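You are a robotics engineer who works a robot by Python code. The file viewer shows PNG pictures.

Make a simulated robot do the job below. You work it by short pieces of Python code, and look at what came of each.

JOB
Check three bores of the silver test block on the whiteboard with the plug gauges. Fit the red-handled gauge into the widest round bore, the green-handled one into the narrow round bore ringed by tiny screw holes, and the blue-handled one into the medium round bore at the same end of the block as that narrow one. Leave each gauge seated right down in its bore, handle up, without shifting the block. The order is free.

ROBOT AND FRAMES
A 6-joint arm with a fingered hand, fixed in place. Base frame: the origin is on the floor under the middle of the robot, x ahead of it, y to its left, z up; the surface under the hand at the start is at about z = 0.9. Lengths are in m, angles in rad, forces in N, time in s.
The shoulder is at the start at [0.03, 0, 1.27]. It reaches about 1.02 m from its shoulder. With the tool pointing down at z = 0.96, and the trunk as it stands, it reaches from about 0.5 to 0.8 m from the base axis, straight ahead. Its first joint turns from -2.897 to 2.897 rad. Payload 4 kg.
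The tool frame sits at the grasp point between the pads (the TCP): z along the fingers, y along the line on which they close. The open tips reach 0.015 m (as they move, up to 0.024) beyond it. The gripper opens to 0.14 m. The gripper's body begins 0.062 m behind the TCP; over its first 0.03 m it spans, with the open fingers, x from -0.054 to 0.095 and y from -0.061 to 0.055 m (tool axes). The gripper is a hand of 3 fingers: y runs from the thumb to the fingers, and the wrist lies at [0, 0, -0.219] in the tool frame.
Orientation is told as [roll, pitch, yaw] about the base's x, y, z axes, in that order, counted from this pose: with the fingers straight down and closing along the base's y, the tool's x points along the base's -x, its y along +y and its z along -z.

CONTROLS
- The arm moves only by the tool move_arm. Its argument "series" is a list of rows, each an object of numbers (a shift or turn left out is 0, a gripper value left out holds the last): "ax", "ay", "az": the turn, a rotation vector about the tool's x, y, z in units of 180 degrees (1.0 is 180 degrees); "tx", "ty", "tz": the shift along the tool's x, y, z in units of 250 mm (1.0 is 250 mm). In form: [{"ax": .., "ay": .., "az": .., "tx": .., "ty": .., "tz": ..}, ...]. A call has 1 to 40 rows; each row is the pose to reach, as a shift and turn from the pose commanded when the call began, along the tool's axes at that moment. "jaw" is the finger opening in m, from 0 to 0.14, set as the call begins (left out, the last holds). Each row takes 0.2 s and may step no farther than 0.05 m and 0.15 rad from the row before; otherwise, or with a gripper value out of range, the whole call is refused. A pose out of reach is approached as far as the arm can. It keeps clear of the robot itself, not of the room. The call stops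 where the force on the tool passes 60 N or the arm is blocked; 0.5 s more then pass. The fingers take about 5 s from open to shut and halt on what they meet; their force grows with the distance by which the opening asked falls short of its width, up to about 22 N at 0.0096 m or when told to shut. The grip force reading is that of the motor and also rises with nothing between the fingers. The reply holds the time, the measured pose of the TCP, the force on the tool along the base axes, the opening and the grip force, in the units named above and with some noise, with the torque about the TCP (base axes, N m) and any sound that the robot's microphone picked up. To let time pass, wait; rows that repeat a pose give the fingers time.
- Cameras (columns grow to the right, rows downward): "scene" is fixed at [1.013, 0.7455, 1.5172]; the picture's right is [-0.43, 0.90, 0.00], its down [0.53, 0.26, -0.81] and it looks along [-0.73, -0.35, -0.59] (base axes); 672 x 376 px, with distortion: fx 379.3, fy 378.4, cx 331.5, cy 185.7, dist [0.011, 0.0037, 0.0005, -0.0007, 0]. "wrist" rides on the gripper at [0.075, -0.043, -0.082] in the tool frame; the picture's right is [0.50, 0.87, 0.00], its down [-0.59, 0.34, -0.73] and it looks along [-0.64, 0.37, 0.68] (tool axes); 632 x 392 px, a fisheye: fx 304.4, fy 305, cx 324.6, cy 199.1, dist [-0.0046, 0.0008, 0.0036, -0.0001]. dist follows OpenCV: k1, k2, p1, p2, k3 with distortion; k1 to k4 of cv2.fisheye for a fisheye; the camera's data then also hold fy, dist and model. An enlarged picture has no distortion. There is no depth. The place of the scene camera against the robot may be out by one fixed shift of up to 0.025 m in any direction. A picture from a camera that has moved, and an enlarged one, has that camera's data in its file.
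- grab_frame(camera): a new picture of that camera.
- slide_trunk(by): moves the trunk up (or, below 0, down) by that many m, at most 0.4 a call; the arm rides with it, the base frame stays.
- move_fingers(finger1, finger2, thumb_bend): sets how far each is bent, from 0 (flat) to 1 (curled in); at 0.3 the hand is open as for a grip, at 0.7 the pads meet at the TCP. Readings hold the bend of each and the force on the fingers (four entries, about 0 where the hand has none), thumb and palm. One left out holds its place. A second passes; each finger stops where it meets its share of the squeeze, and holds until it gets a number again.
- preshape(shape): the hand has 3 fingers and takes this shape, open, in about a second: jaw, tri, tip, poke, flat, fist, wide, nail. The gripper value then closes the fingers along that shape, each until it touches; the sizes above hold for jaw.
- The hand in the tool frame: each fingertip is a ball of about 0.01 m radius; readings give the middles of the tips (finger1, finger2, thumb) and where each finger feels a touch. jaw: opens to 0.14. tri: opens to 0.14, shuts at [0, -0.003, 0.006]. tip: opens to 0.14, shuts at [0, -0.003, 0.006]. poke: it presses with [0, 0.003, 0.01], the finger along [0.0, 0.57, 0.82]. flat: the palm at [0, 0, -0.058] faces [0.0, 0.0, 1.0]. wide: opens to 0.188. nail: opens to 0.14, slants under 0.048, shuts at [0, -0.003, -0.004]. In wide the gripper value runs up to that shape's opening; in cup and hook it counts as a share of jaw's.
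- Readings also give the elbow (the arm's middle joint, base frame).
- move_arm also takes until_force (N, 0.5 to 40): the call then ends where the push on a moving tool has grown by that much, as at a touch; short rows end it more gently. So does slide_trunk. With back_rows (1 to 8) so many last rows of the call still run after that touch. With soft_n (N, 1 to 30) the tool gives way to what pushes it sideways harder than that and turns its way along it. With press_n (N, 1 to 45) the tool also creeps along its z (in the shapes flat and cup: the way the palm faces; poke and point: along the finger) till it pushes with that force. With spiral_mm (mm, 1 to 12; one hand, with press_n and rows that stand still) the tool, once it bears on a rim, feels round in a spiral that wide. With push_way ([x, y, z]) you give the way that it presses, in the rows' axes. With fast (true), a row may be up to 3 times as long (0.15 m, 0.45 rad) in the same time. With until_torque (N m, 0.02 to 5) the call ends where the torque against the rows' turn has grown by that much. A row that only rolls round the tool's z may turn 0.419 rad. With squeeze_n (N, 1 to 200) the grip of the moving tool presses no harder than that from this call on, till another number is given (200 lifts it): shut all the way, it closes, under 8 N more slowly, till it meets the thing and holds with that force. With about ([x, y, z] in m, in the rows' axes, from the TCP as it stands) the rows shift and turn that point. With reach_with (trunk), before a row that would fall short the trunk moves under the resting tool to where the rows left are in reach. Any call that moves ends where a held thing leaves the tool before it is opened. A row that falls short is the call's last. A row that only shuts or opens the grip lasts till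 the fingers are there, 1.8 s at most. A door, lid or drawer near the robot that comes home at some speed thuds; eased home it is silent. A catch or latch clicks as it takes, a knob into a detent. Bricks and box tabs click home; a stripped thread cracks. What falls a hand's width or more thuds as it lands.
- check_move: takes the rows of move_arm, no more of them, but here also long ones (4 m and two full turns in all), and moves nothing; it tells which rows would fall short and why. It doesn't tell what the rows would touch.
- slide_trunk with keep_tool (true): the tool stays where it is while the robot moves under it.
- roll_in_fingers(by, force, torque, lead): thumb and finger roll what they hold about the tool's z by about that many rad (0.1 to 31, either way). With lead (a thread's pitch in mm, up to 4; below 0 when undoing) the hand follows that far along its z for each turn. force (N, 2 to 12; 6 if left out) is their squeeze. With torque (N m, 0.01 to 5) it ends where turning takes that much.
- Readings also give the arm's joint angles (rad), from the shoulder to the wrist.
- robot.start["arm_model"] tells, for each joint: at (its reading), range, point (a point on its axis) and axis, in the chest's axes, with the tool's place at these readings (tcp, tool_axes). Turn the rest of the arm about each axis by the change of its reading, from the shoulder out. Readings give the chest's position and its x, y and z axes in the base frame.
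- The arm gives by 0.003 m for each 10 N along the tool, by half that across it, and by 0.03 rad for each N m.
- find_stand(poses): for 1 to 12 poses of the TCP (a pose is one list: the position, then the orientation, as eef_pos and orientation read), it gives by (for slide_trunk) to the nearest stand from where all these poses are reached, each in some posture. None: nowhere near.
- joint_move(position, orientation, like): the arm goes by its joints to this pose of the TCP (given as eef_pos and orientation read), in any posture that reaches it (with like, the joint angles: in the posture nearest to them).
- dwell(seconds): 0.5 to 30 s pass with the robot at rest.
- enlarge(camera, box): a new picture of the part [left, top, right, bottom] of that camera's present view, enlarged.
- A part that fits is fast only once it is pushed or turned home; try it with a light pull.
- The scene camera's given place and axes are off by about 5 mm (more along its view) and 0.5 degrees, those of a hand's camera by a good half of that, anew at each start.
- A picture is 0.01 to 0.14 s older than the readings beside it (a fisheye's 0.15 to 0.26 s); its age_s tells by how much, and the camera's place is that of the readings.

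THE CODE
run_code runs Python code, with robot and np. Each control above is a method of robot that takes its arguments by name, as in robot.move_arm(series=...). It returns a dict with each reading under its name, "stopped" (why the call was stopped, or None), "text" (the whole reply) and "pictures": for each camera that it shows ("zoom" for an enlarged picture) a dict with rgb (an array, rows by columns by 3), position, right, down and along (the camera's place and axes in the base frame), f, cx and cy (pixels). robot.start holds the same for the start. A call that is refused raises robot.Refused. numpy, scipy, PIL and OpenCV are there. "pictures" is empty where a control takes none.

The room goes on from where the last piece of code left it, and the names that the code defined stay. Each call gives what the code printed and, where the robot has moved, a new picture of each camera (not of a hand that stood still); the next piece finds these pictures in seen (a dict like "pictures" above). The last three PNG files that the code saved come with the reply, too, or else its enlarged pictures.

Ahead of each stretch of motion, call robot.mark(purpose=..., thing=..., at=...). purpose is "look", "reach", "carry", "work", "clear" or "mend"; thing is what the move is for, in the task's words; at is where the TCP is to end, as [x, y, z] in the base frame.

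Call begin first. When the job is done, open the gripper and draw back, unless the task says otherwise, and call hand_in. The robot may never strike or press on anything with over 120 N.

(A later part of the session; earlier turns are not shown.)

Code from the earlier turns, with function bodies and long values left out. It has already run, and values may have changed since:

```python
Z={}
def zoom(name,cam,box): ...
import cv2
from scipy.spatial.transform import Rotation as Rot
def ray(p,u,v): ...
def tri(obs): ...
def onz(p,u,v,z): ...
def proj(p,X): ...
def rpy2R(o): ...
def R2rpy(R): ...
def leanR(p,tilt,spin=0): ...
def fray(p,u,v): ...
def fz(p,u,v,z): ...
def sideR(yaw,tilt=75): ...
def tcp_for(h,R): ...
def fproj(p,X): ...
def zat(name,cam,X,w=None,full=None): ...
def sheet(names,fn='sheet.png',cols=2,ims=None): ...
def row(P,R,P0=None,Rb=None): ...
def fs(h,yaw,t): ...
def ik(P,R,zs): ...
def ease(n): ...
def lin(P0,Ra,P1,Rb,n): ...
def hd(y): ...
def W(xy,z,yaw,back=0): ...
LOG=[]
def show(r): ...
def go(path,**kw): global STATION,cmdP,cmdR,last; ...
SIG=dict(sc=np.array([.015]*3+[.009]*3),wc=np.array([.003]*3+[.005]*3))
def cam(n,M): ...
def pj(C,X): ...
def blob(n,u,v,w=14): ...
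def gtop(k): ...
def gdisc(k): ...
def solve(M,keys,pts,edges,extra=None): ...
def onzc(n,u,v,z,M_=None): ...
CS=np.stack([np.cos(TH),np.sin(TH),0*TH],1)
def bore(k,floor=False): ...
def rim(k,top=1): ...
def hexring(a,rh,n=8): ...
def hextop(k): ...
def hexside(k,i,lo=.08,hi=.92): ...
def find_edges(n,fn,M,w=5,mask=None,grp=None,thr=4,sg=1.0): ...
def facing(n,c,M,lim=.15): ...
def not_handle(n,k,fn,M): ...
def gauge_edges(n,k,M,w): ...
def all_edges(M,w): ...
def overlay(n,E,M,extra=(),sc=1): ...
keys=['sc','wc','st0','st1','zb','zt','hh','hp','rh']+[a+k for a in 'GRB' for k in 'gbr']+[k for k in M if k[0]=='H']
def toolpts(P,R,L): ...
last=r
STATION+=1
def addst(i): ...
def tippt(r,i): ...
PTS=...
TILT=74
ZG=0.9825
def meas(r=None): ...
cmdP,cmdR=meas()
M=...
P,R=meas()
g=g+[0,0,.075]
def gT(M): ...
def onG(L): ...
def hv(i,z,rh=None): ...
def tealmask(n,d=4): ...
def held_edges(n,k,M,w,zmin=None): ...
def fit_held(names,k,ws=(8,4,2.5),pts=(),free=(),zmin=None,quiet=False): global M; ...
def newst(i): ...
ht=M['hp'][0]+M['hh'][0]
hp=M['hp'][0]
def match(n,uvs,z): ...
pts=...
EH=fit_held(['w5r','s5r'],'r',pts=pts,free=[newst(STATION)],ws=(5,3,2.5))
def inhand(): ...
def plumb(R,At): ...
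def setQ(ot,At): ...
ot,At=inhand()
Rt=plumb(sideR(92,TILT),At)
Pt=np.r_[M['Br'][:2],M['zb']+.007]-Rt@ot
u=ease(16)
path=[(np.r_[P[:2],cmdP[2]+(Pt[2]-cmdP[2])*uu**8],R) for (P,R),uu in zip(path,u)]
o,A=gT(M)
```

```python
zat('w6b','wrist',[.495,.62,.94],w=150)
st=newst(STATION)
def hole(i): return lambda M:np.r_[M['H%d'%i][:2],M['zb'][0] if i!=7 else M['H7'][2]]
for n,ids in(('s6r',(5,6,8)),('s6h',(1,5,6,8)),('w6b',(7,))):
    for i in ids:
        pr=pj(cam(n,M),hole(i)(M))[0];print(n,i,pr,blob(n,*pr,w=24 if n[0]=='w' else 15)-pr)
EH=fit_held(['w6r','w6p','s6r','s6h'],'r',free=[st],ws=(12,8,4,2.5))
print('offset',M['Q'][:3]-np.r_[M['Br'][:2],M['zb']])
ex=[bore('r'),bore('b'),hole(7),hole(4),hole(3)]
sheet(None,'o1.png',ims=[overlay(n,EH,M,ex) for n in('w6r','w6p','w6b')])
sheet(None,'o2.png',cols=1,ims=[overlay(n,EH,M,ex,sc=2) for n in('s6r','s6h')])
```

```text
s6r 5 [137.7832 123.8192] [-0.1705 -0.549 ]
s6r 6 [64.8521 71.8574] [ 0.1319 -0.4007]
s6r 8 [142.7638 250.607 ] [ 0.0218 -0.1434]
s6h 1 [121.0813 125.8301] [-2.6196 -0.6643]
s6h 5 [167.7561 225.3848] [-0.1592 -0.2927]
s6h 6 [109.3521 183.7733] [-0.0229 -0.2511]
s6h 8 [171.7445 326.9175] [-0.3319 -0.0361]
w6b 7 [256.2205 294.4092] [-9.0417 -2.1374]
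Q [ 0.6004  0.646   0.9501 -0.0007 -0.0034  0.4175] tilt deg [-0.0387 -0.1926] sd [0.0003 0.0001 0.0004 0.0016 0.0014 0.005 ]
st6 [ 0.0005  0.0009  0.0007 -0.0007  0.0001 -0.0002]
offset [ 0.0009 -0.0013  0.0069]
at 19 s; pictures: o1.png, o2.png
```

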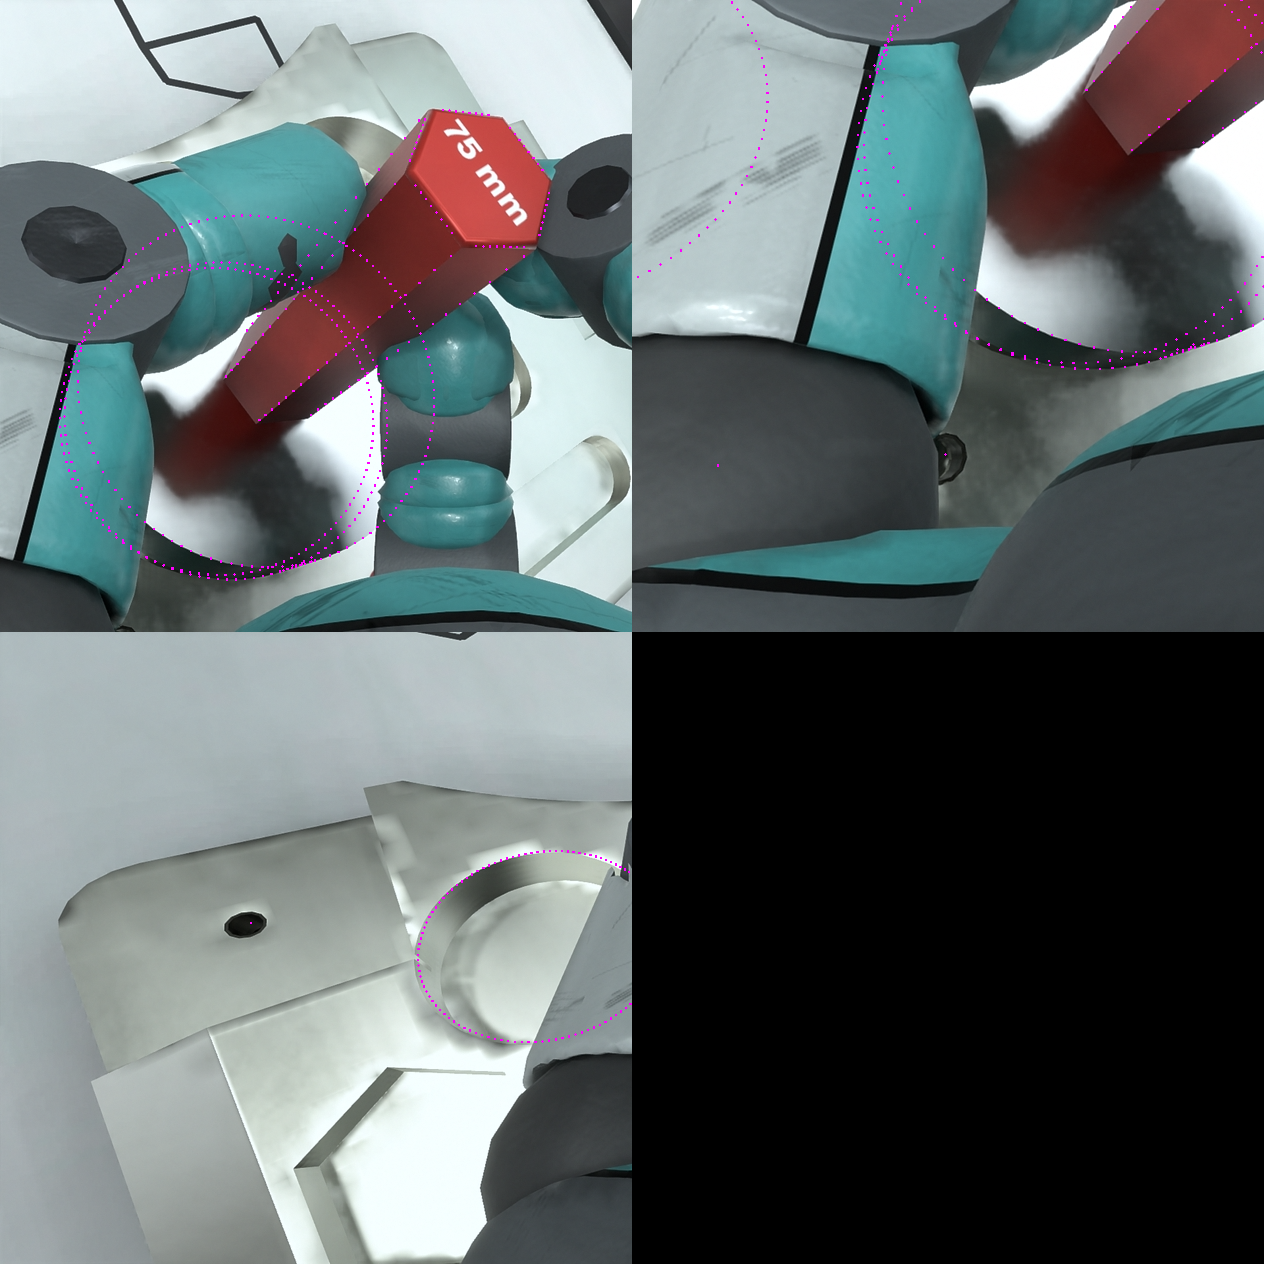

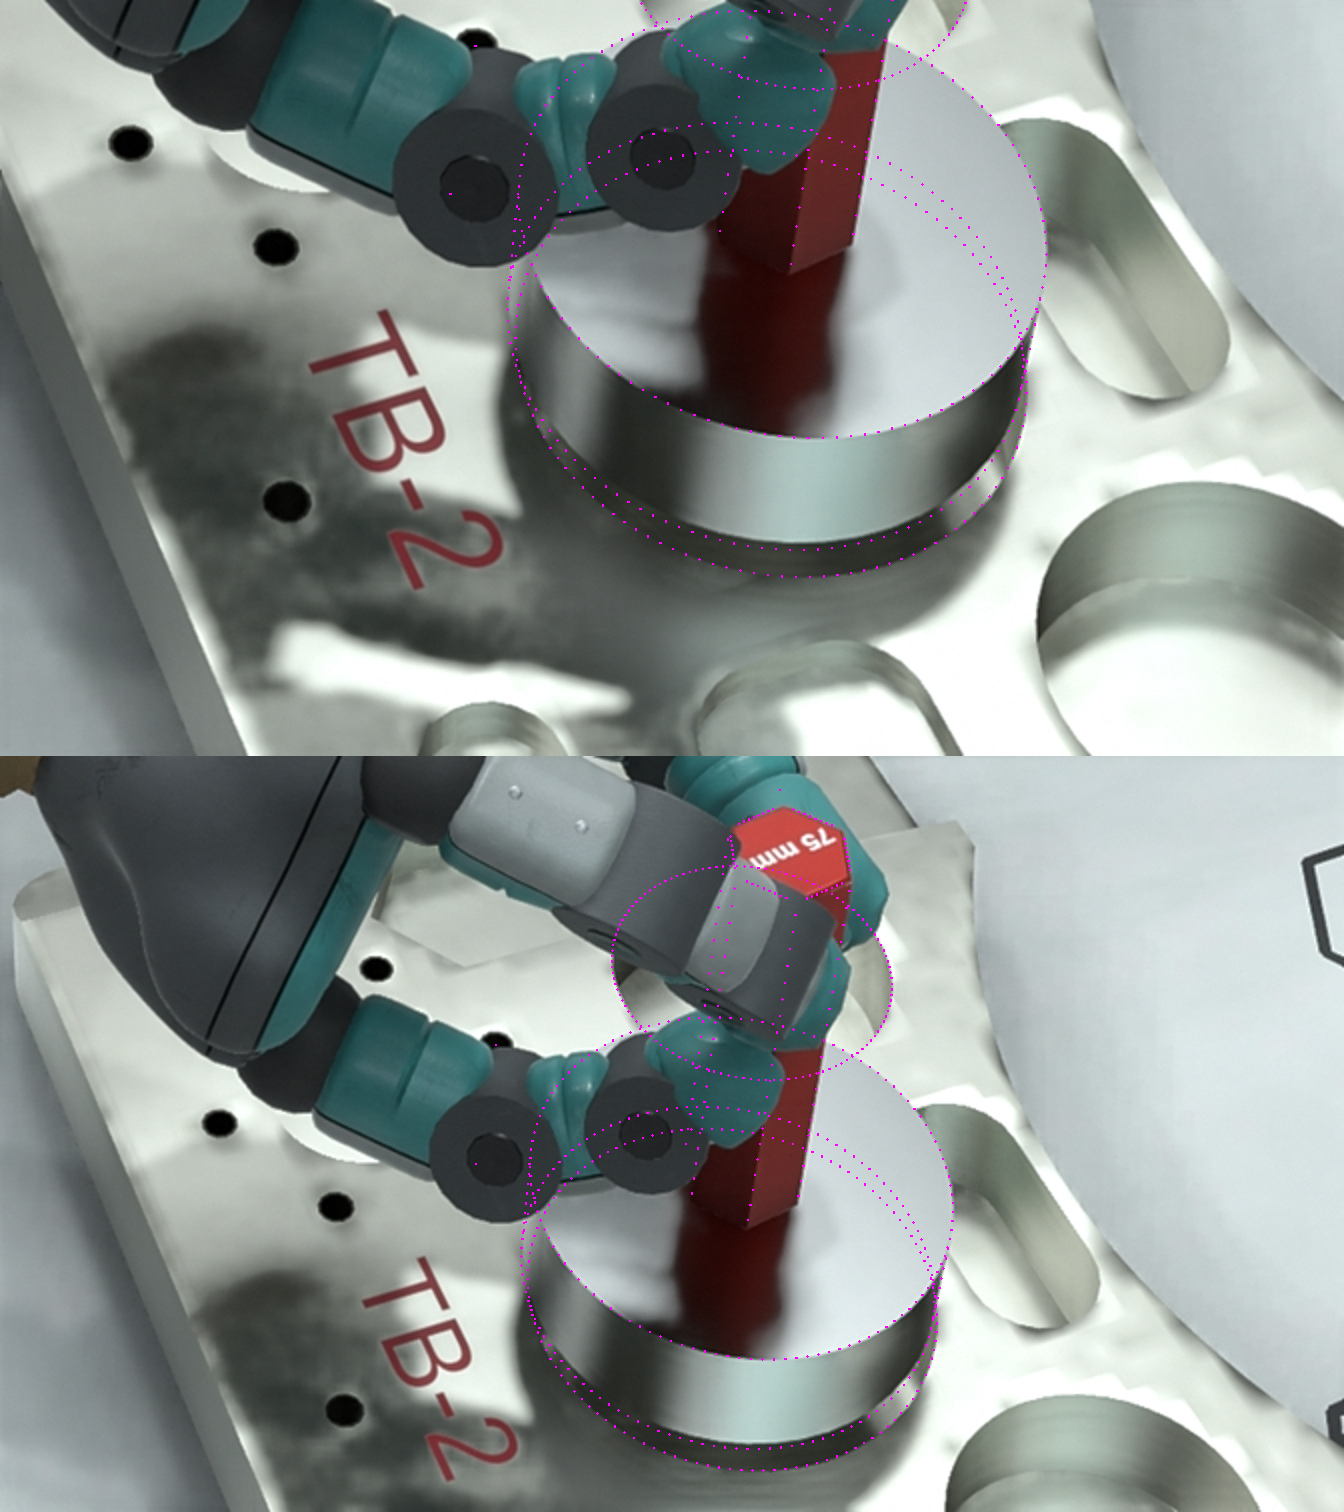

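```python
import inspect
CH=0.0016
_old_held=held_edges
def held_edges(n,k,M,w,zmin=None):
    o,A=gT(M);C=cam(n,M);c=A.T@(C[0]-o);hp=M['hp'][0];ht=hp+M['hh'][0];Rk=M['R'+k][0];tm=tealmask(n);E=[]
    hull=cv2.convexHull(pj(C,onG([hv(i,z,.0125) for i in range(6) for z in(hp,ht)])(M)).astype(np.float32))
    def add(L,grp=None,m=None,nh=False,sg=1.,ww=None):
        fn=onG(L);uv=pj(C,fn(M));ij=np.clip(uv.round().astype(int),0,[tm.shape[1]-1,tm.shape[0]-1]);ok=~tm[ij[:,1],ij[:,0]]
        if m is not None: ok&=m
        if zmin is not None: ok&=fn(M)[:,2]>zmin
        if nh: ok&=np.array([cv2.pointPolygonTest(hull,(float(u),float(v)),False)<0 for u,v in uv])
        e=find_edges(n,fn,M,ww or w,mask=ok,grp=grp,sg=sg)
        if len(e[2]):E.append(e)
    add(Rk*CS+[0,0,hp],nh=True)
    dc=np.hypot(*c[:2]);add(Rk*CS+[0,0,CH],m=(CS[:,:2]@c[:2]/dc)>Rk/dc+.1,sg=2.)
    if dc>Rk*1.3:
        for sgn in(1,-1):
            a=np.arctan2(c[1],c[0])+sgn*np.arccos(Rk/dc);add([[Rk*np.cos(a),Rk*np.sin(a),z] for z in np.linspace(.004,hp-.003,8)],grp=8)
    vis=[(c[:2]-hv(i,0)[:2])@np.array([np.cos((i+.5)*np.pi/3),np.sin((i+.5)*np.pi/3)])>0 for i in range(6)]
    for i in range(6):
        if vis[i] or vis[i-1]: add([hv(i,z) for z in np.linspace(hp+.003,ht-.003,20)],grp=20,sg=1.5)
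    add(hexring(0,M['rh'][0])+[0,0,ht-.0002],grp=8,sg=2.)
    return E
def holering(i,rr=None): return lambda M:hole(i)(M)+M['rs'][0]*CS[::5]
M['rs']=np.array([.0034])
def inbox(n,fn,box):
    uv=pj(cam(n,M),fn(M));return (uv[:,0]>box[0])&(uv[:,0]<box[2])&(uv[:,1]>box[1])&(uv[:,1]<box[3])
ANCH=[('w6b',bore('b'),(0,0,600,420)),('w6b',holering(7),None),('w6p',holering(4),(310,0,632,632))]
def anch_edges(w,L): return [e for e in [find_edges(n,fn,M,w,mask=None if b is None else inbox(n,fn,b)) for n,fn,b in L] if len(e[2])]
gk=[k for k in keys if k not in('hp','hh','rh','Rr','Rg','Rb')]+['Q',st,'rs']
SIG['st3']=np.array([.001]*6)
for i in (0,1,2): SIG['st%d'%i]=np.array([.0007]*3+[.001]*3)
M,sd,_=solve(M,['Q',st],[('w6b',hole(7),np.array([245.5,292.5]),.5)],EH)
for w in (6,4,2.5):
    E=all_edges(M,2.5);EA=anch_edges(w,ANCH);EH=[e for n in['w6r','w6p','s6r','s6h'] for e in held_edges(n,'r',M,min(w,4))]
    M,SD,res=solve(M,gk,PTS,E+EA+EH)
    print('offset',M['Q'][:3]-np.r_[M['Br'][:2],M['zb']],np.degrees(M['Q'][3:5]))
for k in gk:
    if k[0]!='H':print(k,M[k],SD[k])
sheet(None,'o1.png',ims=[overlay(n,EH+EA,M) for n in('w6r','w6p','w6b','s6r')])
```

```text
offset [ 0.0015 -0.001   0.0076] [ 0.0825 -0.3136]
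offset [ 0.0014 -0.001   0.0074] [ 0.0993 -0.3055]
offset [ 0.0015 -0.001   0.0075] [ 0.0744 -0.3021]
sc [-0.0152  0.0076  0.0037 -0.0105  0.0018  0.0022] [0.0008 0.0008 0.0005 0.0007 0.0008 0.0007]
wc [-0.0008 -0.0019 -0.0023 -0.0009 -0.0036  0.0011] [0.0004 0.0004 0.0006 0.0007 0.0006 0.0009]
st0 [-0.0005 -0.0005 -0.0009  0.0016  0.0006  0.001 ] [0.0005 0.0005 0.0004 0.0007 0.0009 0.0006]
st1 [-0.0001  0.      0.0009 -0.001  -0.0016 -0.0018] [0.0004 0.0004 0.0004 0.0007 0.0007 0.0006]
zb [0.9427] [0.0004]
zt [0.899] [0.0004]
Gg [0.4471 0.3152 0.5955] [0.0004 0.0004 0.0152]
Gb [0.3889 0.399  0.4396] [0.0004 0.0004 0.0087]
Gr [0.2683 0.5111 0.7226] [0.0004 0.0004 0.0074]
Bg [0.5845 0.5673 0.0185] [0.0004 0.0004 0.    ]
Bb [0.5235 0.6267 0.028 ] [0.0004 0.0004 0.    ]
Br [0.5993 0.6477 0.0375] [0.0004 0.0005 0.    ]
st2 [-0.0001 -0.0006 -0.001  -0.0001 -0.0001 -0.0002] [0.0004 0.0004 0.0004 0.0009 0.0008 0.0009]
st3 [ 0.      0.0015  0.0003 -0.0003 -0.0005  0.0002] [0.0004 0.0004 0.0004 0.0008 0.0008 0.0009]
Q [ 0.6007  0.6467  0.9502  0.0013 -0.0053  0.4174] [0.0004 0.0005 0.0005 0.0016 0.0013 0.0048]
st6 [ 0.0007  0.0002  0.0007 -0.0002  0.0015  0.0009] [0.0004 0.0004 0.0004 0.0009 0.0009 0.0007]
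rs [0.0035] [0.]
at 19 s; pictures: o1.png
```

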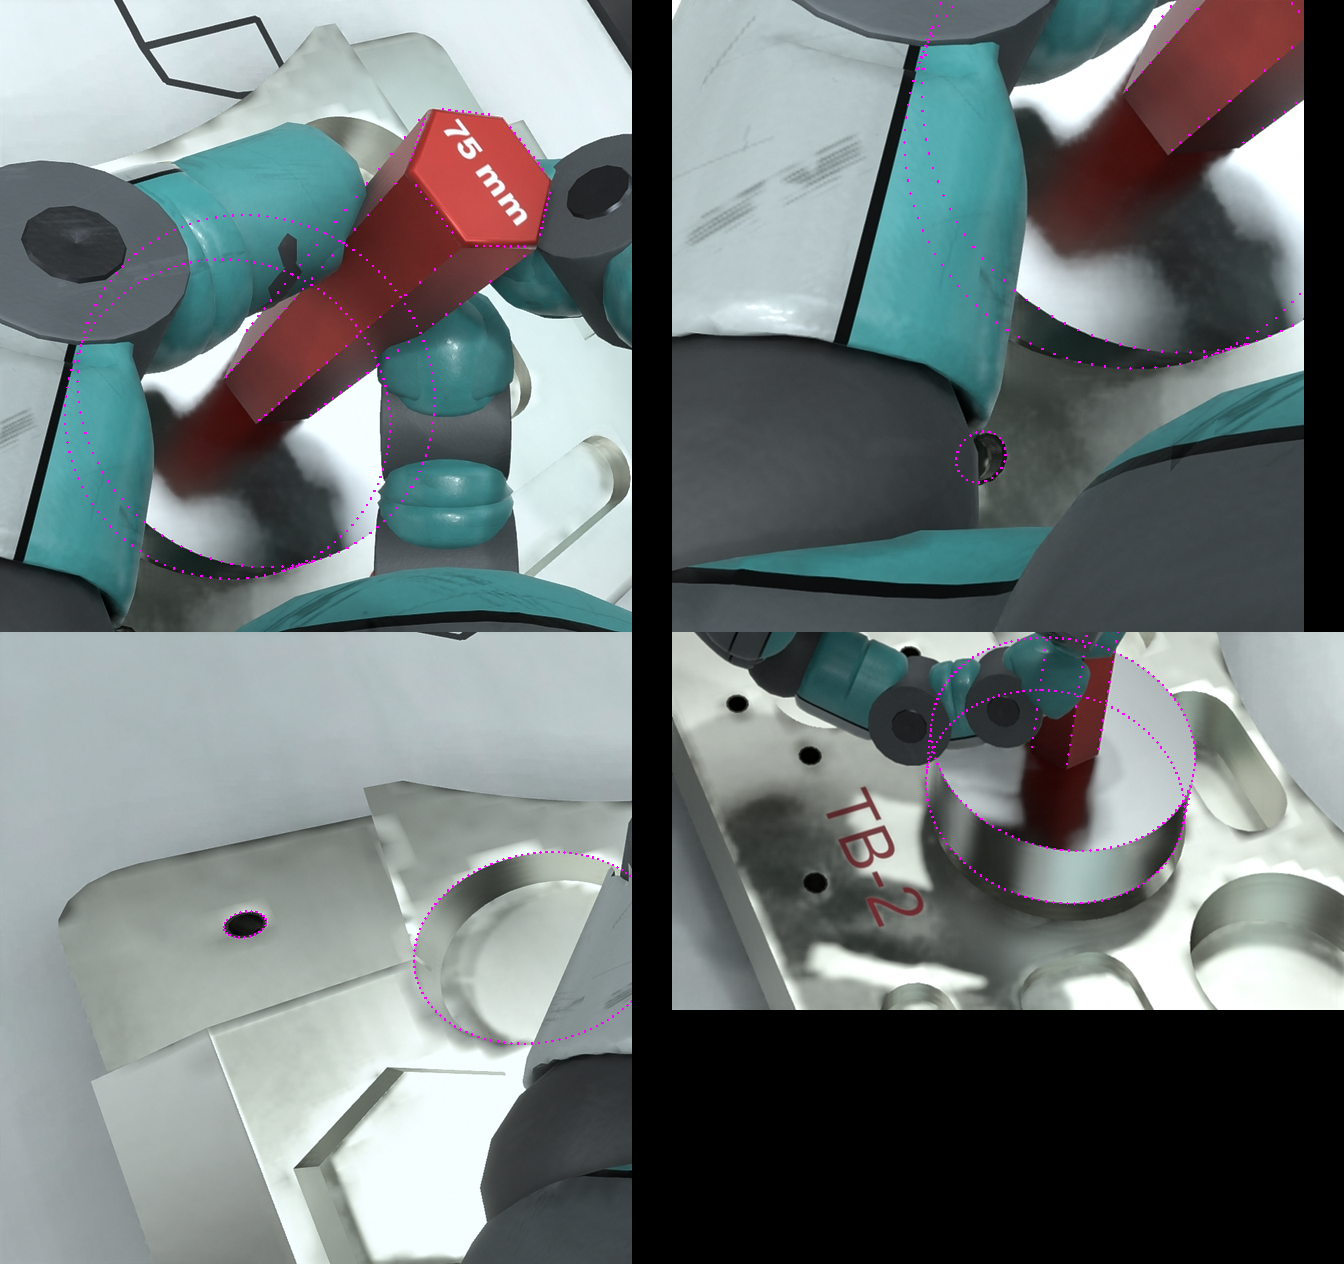

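```python
def descend_path(k,depth,ncor=4,v1=.0013,v2=.0022):
    o,A=gT(M);P,R=meas();lever=P-o
    rv=-np.r_[M['Q'][3:5],0];dxy=M['B'+k][:2]-o[:2];h=o[2]-M['zb'][0]
    zs=[];z=0
    while z<h+depth-1e-6:
        z=min(h+depth,z+(v1 if (z<h+.004 or z>h+depth-.006) else v2));zs.append(z)
    out=[]
    for i,z in enumerate(zs):
        u=min(1,(i+1)/ncor);dR=Rot.from_rotvec(rv*u).as_matrix()
        out.append((cmdP+np.r_[dxy*u,-z]+dR@lever-lever,dR@cmdR))
    return out
ot,At=inhand()
path=descend_path('r',.026,ncor=3)
robot.mark(purpose='work',thing='red-handled gauge into the widest round bore',at=[float(x) for x in path[-1][0]])
r=go(path,until_force=5)
setQ(ot,At);print('pred offset',M['Q'][:3]-np.r_[M['Br'][:2],M['zb']])
o,A=gT(M)
zat('w7r','wrist',o+[0,0,.06],w=220);zat('w7p','wrist',o+[-.01,-.03,0.01],w=140);zat('s7r','scene',o+[0,0,.02],w=112);zat('s7h','scene',o+[0,0,.06],w=140)
sheet(['w7r','w7p','s7r','s7h'])
```

```text
{'stopped': "stopped in row 8: the force on the tool changed by as much as was asked; the commanded pose now lies on the row's line, as far along as the tool got", 'clock': 21.2, 'eef_pos': [0.6049, 0.6451, 1.0278], 'orientation': [-0.086, 1.313, -1.617], 'force': [1.1, 0.9, -7.9], 'wrist_torque': [0.02, -0.07, -0.02], 'width': 0.0284, 'grasp_force': 22.0, 'bend': [0.72, 0.73, 0.61], 'finger forces': [18.4, 13.8, 0.1, 0.0, 30.3, 0.0], 'fingertips': [[0.0152, 0.0093, 0.0012], [-0.0138, 0.0082, 0.002], [-0.0002, -0.025, 0.0049]], 'chest position': [0.0009, 0.0004, 1.0291]}
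{'touch': [[0.0151, 0.0014, 0.0031], [-0.0146, 0.0008, 0.0051], [0.0003, -0.0179, 0.0036]], "joints allow a turn about the tool's z of": [2.793, -3.142], 'stopped in row 8': "the force on the tool changed by as much as was asked; the commanded pose now lies on the row's line, as far along as the tool got"}
err [-0.0005 -0.0006  0.0263] [0.005  0.0034 0.0019]
pred offset [-0.0027  0.0003  0.0006]
at 21 s; pictures: scene, wrist, sheet.png
```

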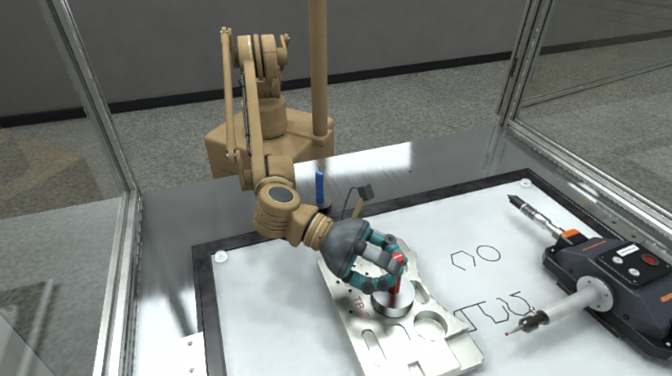

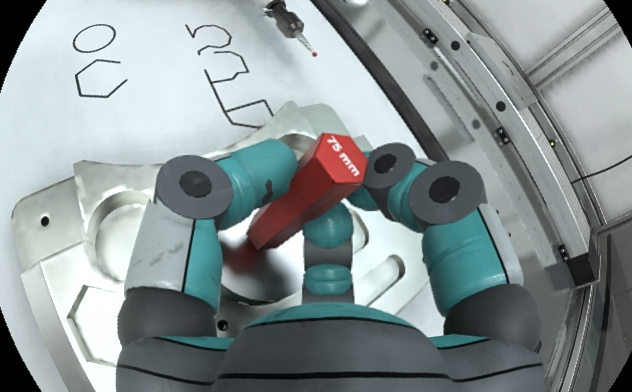

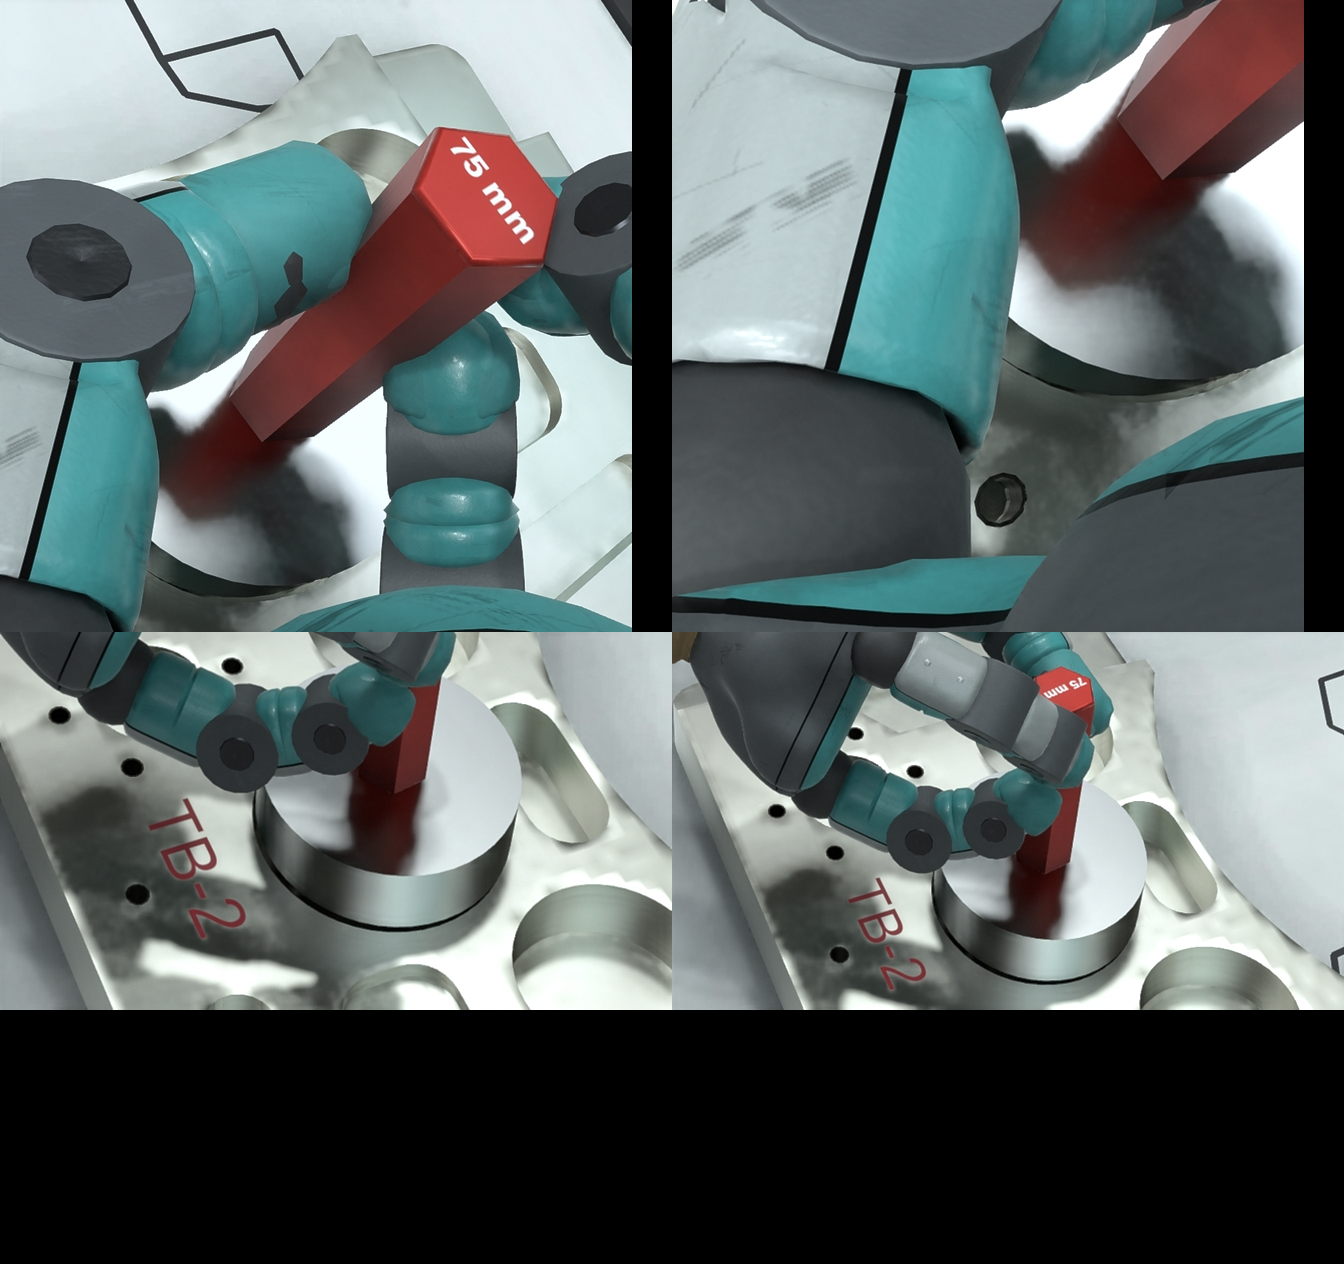

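```python
zat('w7b','wrist',[.495,.62,.94],w=150)
def station_fit(names,k,anch,pts=(),zmin=None,ws=(12,8,4,2.5)):
    global M,EH,EA
    st=newst(STATION)
    EH=fit_held(names,k,free=[st],ws=ws,zmin=zmin,quiet=True)
    if pts: M,sd,_=solve(M,['Q',st],list(pts),EH)
    for w in (8,4,2.5):
        EA=anch_edges(w,anch);EH=[e for n in names for e in held_edges(n,k,M,min(w,3),zmin)]
        M,sd,_=solve(M,['Q',st],[],EA+EH)
    print('offset mm',1e3*(M['Q'][:3]-np.r_[M['B'+k][:2],M['zb']]),'tilt',np.degrees(M['Q'][3:5]),'sd',1e3*sd['Q'][:3],st,M[st])
an=[('w7b',bore('b'),(0,0,600,420)),('w7b',holering(7),None),('w7p',holering(4),None)]
M['Q'][:2]=M['Br'][:2]+[-.0015,0]
station_fit(['w7r','w7p','s7r','s7h'],'r',an,pts=[('w7p',hole(4),np.array([328.5,500]),1)])
sheet(None,'o1.png',ims=[overlay(n,EH+EA,M,[bore('r')]) for n in('w7r','w7p','w7b','s7r')])
sheet(None,'o2.png',cols=1,ims=[overlay('s7r',[],M,[bore('r')],sc=2),cv2.resize((255*(Z['w7p']['rgb'][290:450,320:632]/255)**.6).astype(np.uint8),None,fx=4,fy=4,interpolation=cv2.INTER_CUBIC)])
```

```text
offset mm [-1.6041  0.4678 -0.6276] tilt [0.1509 0.4718] sd [0.0775 0.0475 0.0833] st7 [ 0.0015 -0.0009  0.0012  0.0006  0.0004  0.0019]
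at 21 s; pictures: o1.png, o2.png
```

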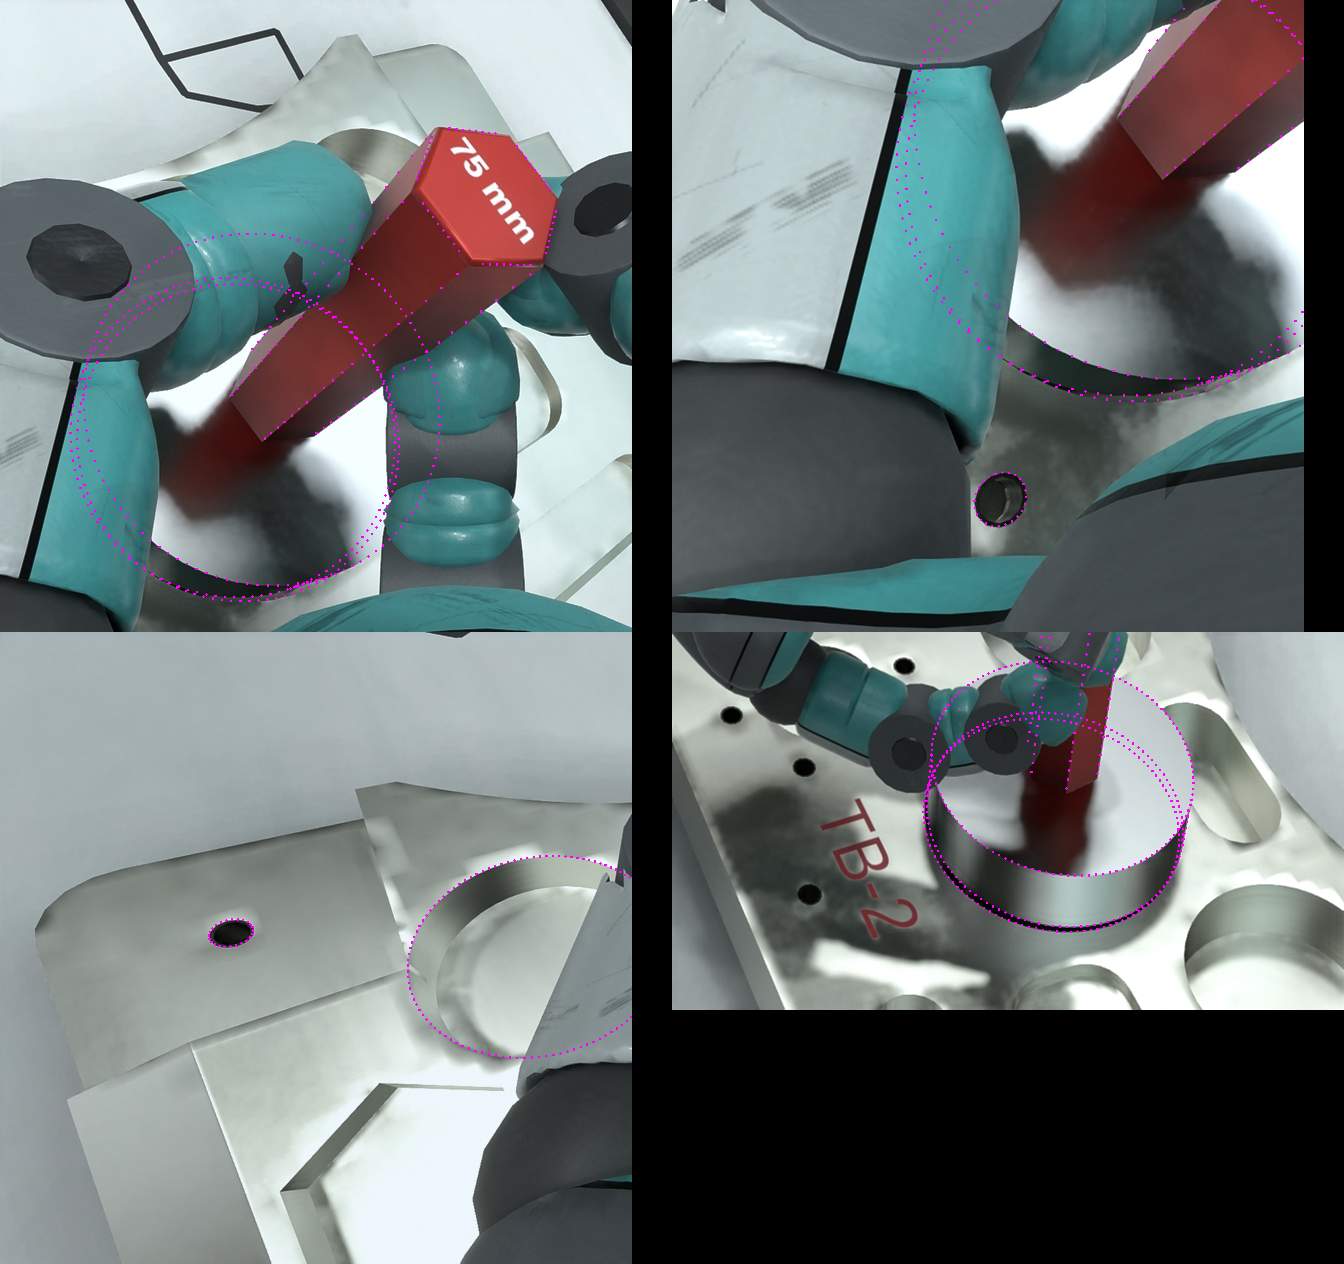

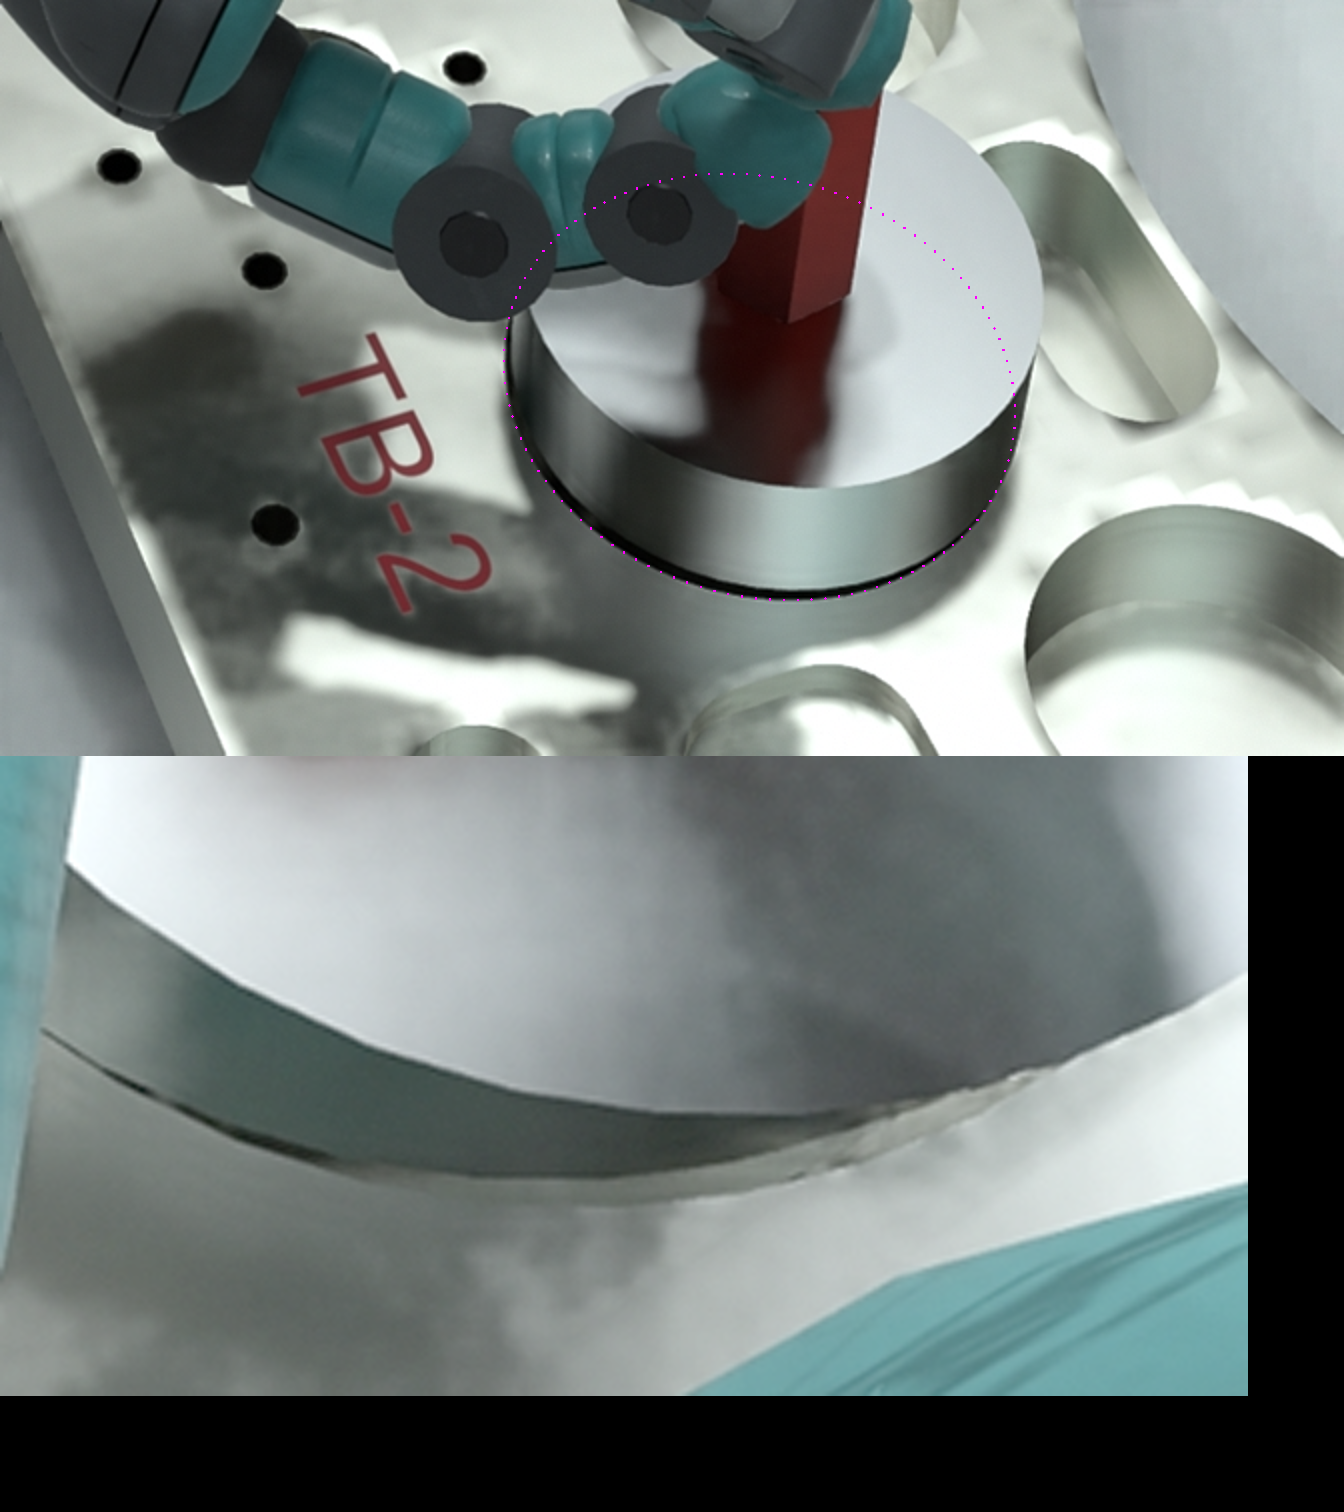

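```python
def descend2(k,depth,gain=1.,nlat=2,v1=.001,v2=.002):
    o,A=gT(M);P,R=meas();lever=P-o
    rv=-gain*np.r_[M['Q'][3:5],0];dxy=gain*(M['B'+k][:2]-o[:2]);h=o[2]-M['zb'][0]
    zs=[0]*nlat;z=0
    while z<h+depth-1e-6:
        z=min(h+depth,z+(v1 if (z<h+.004 or z>h+depth-.005) else v2));zs.append(z)
    out=[]
    for i,z in enumerate(zs):
        u=min(1,(i+1)/max(nlat,2));dR=Rot.from_rotvec(rv*u).as_matrix()
        out.append((cmdP+np.r_[dxy*u,-z]+dR@lever-lever,dR@cmdR))
    return out
ot,At=inhand()
r=go(descend2('r',.027,gain=.8),until_force=8)
setQ(ot,At);print('pred offset',M['Q'][:3]-np.r_[M['Br'][:2],M['zb']])
o,A=gT(M)
zat('w8r','wrist',o+[0,0,.06],w=220);zat('w8p','wrist',o+[-.01,-.03,0.02],w=140);zat('s8r','scene',o+[0,0,.03],w=112);zat('s8h','scene',o+[0,0,.06],w=140)
sheet(['w8r','w8p','s8r','s8h'])
```

```text
{'stopped': "stopped in row 7: the force on the tool changed by as much as was asked; the commanded pose now lies on the row's line, as far along as the tool got", 'clock': 23.1, 'eef_pos': [0.6072, 0.6448, 1.0272], 'orientation': [-0.072, 1.305, -1.609], 'force': [-0.6, 0.7, -8.1], 'wrist_torque': [-0.02, -0.07, -0.03], 'width': 0.0284, 'grasp_force': 22.0, 'bend': [0.72, 0.73, 0.61], 'finger forces': [17.8, 13.6, 0.0, 0.0, 30.2, 0.0], 'fingertips': [[0.0152, 0.0093, 0.0012], [-0.0138, 0.0082, 0.002], [-0.0002, -0.025, 0.0049]], 'chest position': [0.0009, 0.0004, 1.0291]}
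{'touch': [[0.0154, 0.0014, 0.0031], [-0.0138, 0.0014, 0.0049], [0.0, -0.0182, 0.005]], "joints allow a turn about the tool's z of": [2.793, -3.142], 'stopped in row 7': "the force on the tool changed by as much as was asked; the commanded pose now lies on the row's line, as far along as the tool got"}
err [ 0.0016 -0.0001  0.0257] [-0.006   0.0033 -0.0055]
pred offset [ 0.001  -0.0005 -0.0013]
at 23 s; pictures: scene, wrist, sheet.png
```

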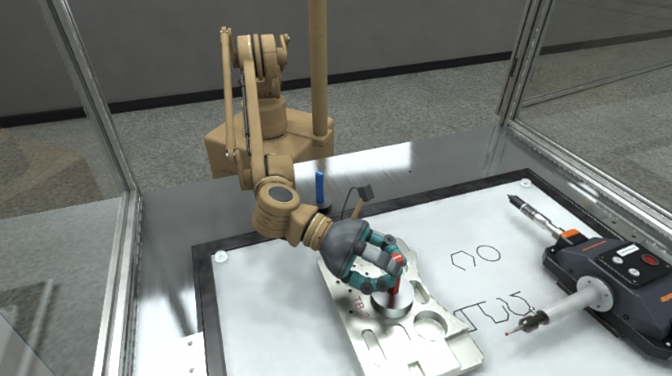

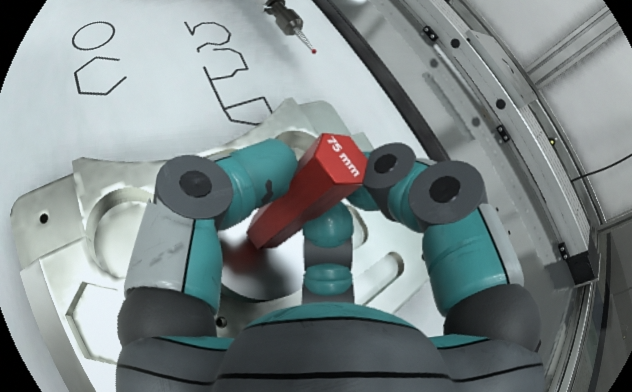

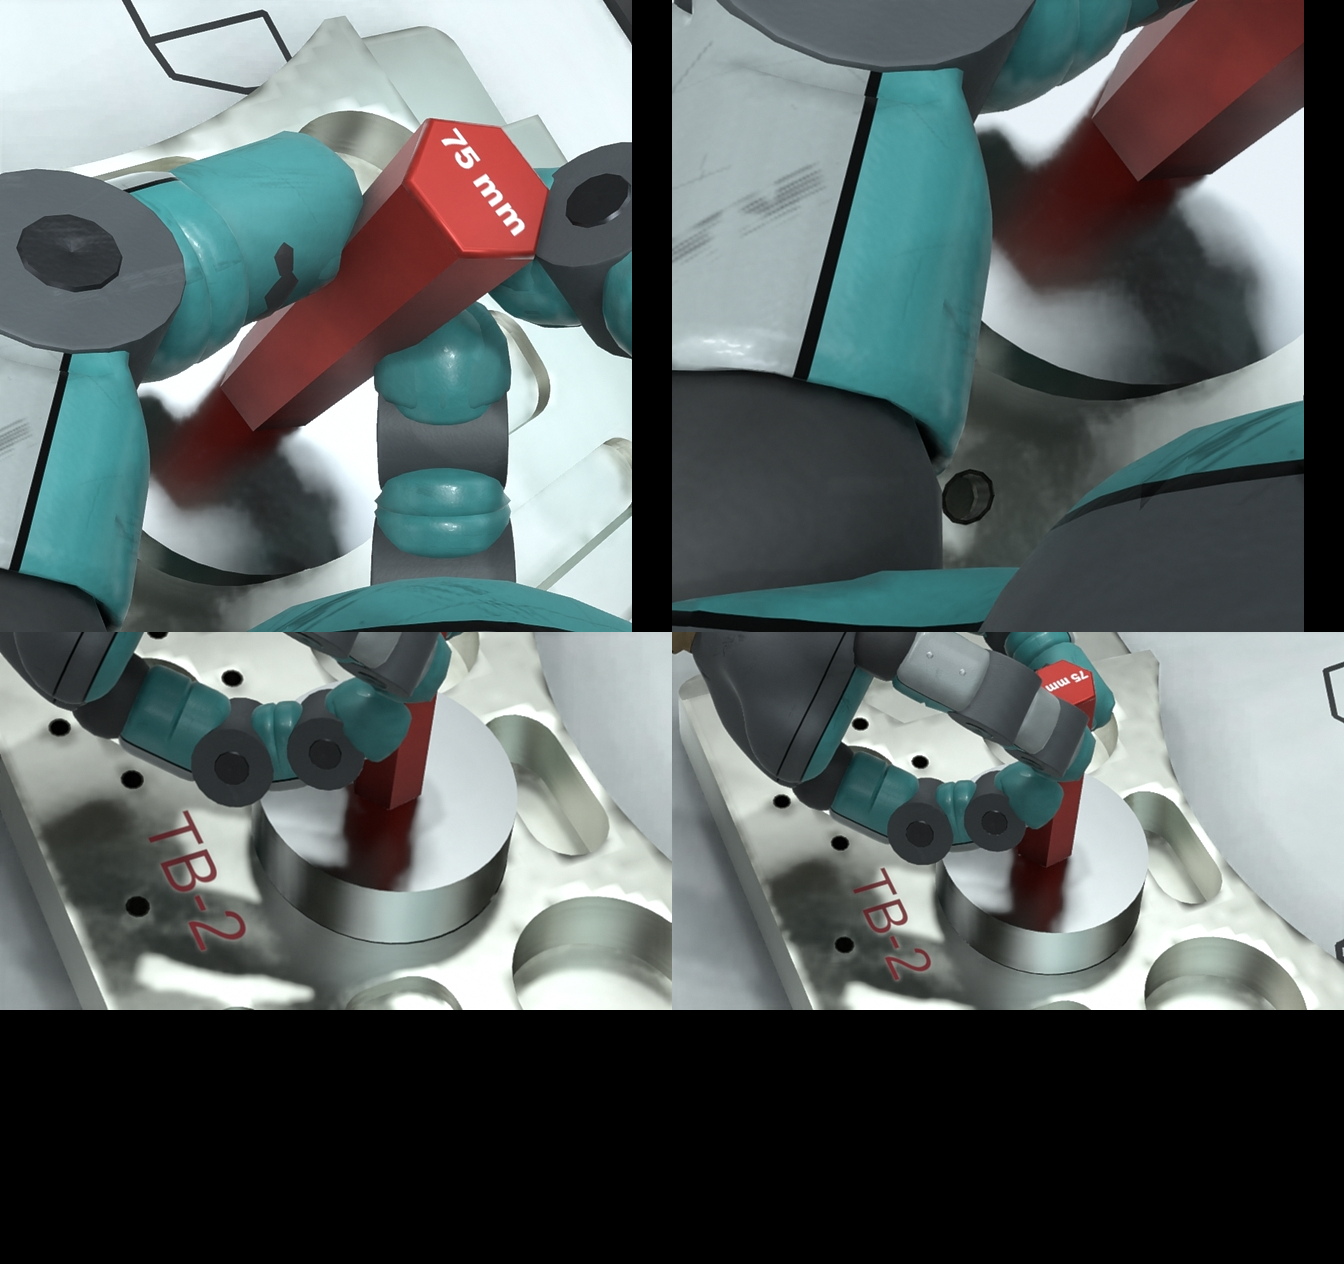

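```python
zat('w8b','wrist',[.495,.62,.94],w=150)
an=[('w8b',bore('b'),(0,0,600,420)),('w8b',holering(7),None),('w8p',holering(4),None)]
M['Q'][:3]=np.r_[M['Br'][:2]+[.0005,-.0003],M['zb']-.0006]
station_fit(['w8r','w8p','s8r','s8h'],'r',an,pts=[('w8p',hole(4),np.array([295.5,496]),1)])
for n,ids in(('s8r',(5,6,8)),):
    for i in ids:
        pr=pj(cam(n,M),hole(i)(M))[0];print(n,i,blob(n,*pr,w=15)-pr)
for r_ in LOG[-4:]:print(r_['joint angles'],r_['eef_pos'])
sheet(None,'o1.png',ims=[overlay(n,EH+EA,M,[bore('r')]) for n in('w8r','w8p','w8b','s8r')])
print(last['text'])
```

```text
offset mm [-0.2743 -0.3566 -1.223 ] tilt [0.113  0.3636] sd [0.0722 0.047  0.0801] st8 [ 0.0011 -0.0008  0.0012  0.0001  0.0003  0.0023]
s8r 5 [-0.1738 -0.505 ]
s8r 6 [ 0.3378 -0.6607]
s8r 8 [ 0.1805 -0.6196]
[-0.806, 0.286, 0.0, 2.454, 1.237, 0.991, 0.187] [0.2756, 0.5072, 1.059]
[-0.637, 1.037, 0.0, 1.943, 1.26, 0.997, 0.183] [0.6081, 0.6442, 1.0348]
[-0.639, 1.047, 0.0, 1.962, 1.264, 0.995, 0.192] [0.6049, 0.6451, 1.0278]
[-0.637, 1.047, 0.0, 1.958, 1.255, 0.995, 0.195] [0.6072, 0.6448, 1.0272]
clock: 23.1
eef_pos: [0.6072, 0.6448, 1.0272]
orientation: [-0.072, 1.305, -1.609]
force: [-0.6, 0.7, -8.1]
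wrist_torque: [-0.02, -0.07, -0.03]
width: 0.0284
grasp_force: 22.0
shape: jaw
bend: [0.72, 0.73, 0.61]
finger forces: [17.8, 13.6, 0.0, 0.0, 30.2, 0.0]
fingertips: [[0.0152, 0.0093, 0.0012], [-0.0138, 0.0082, 0.002], [-0.0002, -0.025, 0.0049]]
touch: [[0.0154, 0.0014, 0.0031], [-0.0138, 0.0014, 0.0049], [0.0, -0.0182, 0.005]]
joint angles: [-0.637, 1.047, 0.0, 1.958, 1.255, 0.995, 0.195]
elbow: [0.2838, 0.1914, 1.2109]
joints allow a turn about the tool's z of: [2.793, -3.142]
trunk travel left (down, up): [-0.03, 0.56]
chest position: [0.0009, 0.0004, 1.0291]
chest axes: [[1.0, 0.0, -0.0009], [0.0, 1.0, -0.001], [0.0009, 0.001, 1.0]]
stopped in row 7: the force on the tool changed by as much as was asked; the commanded pose now lies on the row's line, as far along as the tool got
at 23 s; pictures: o1.png
```

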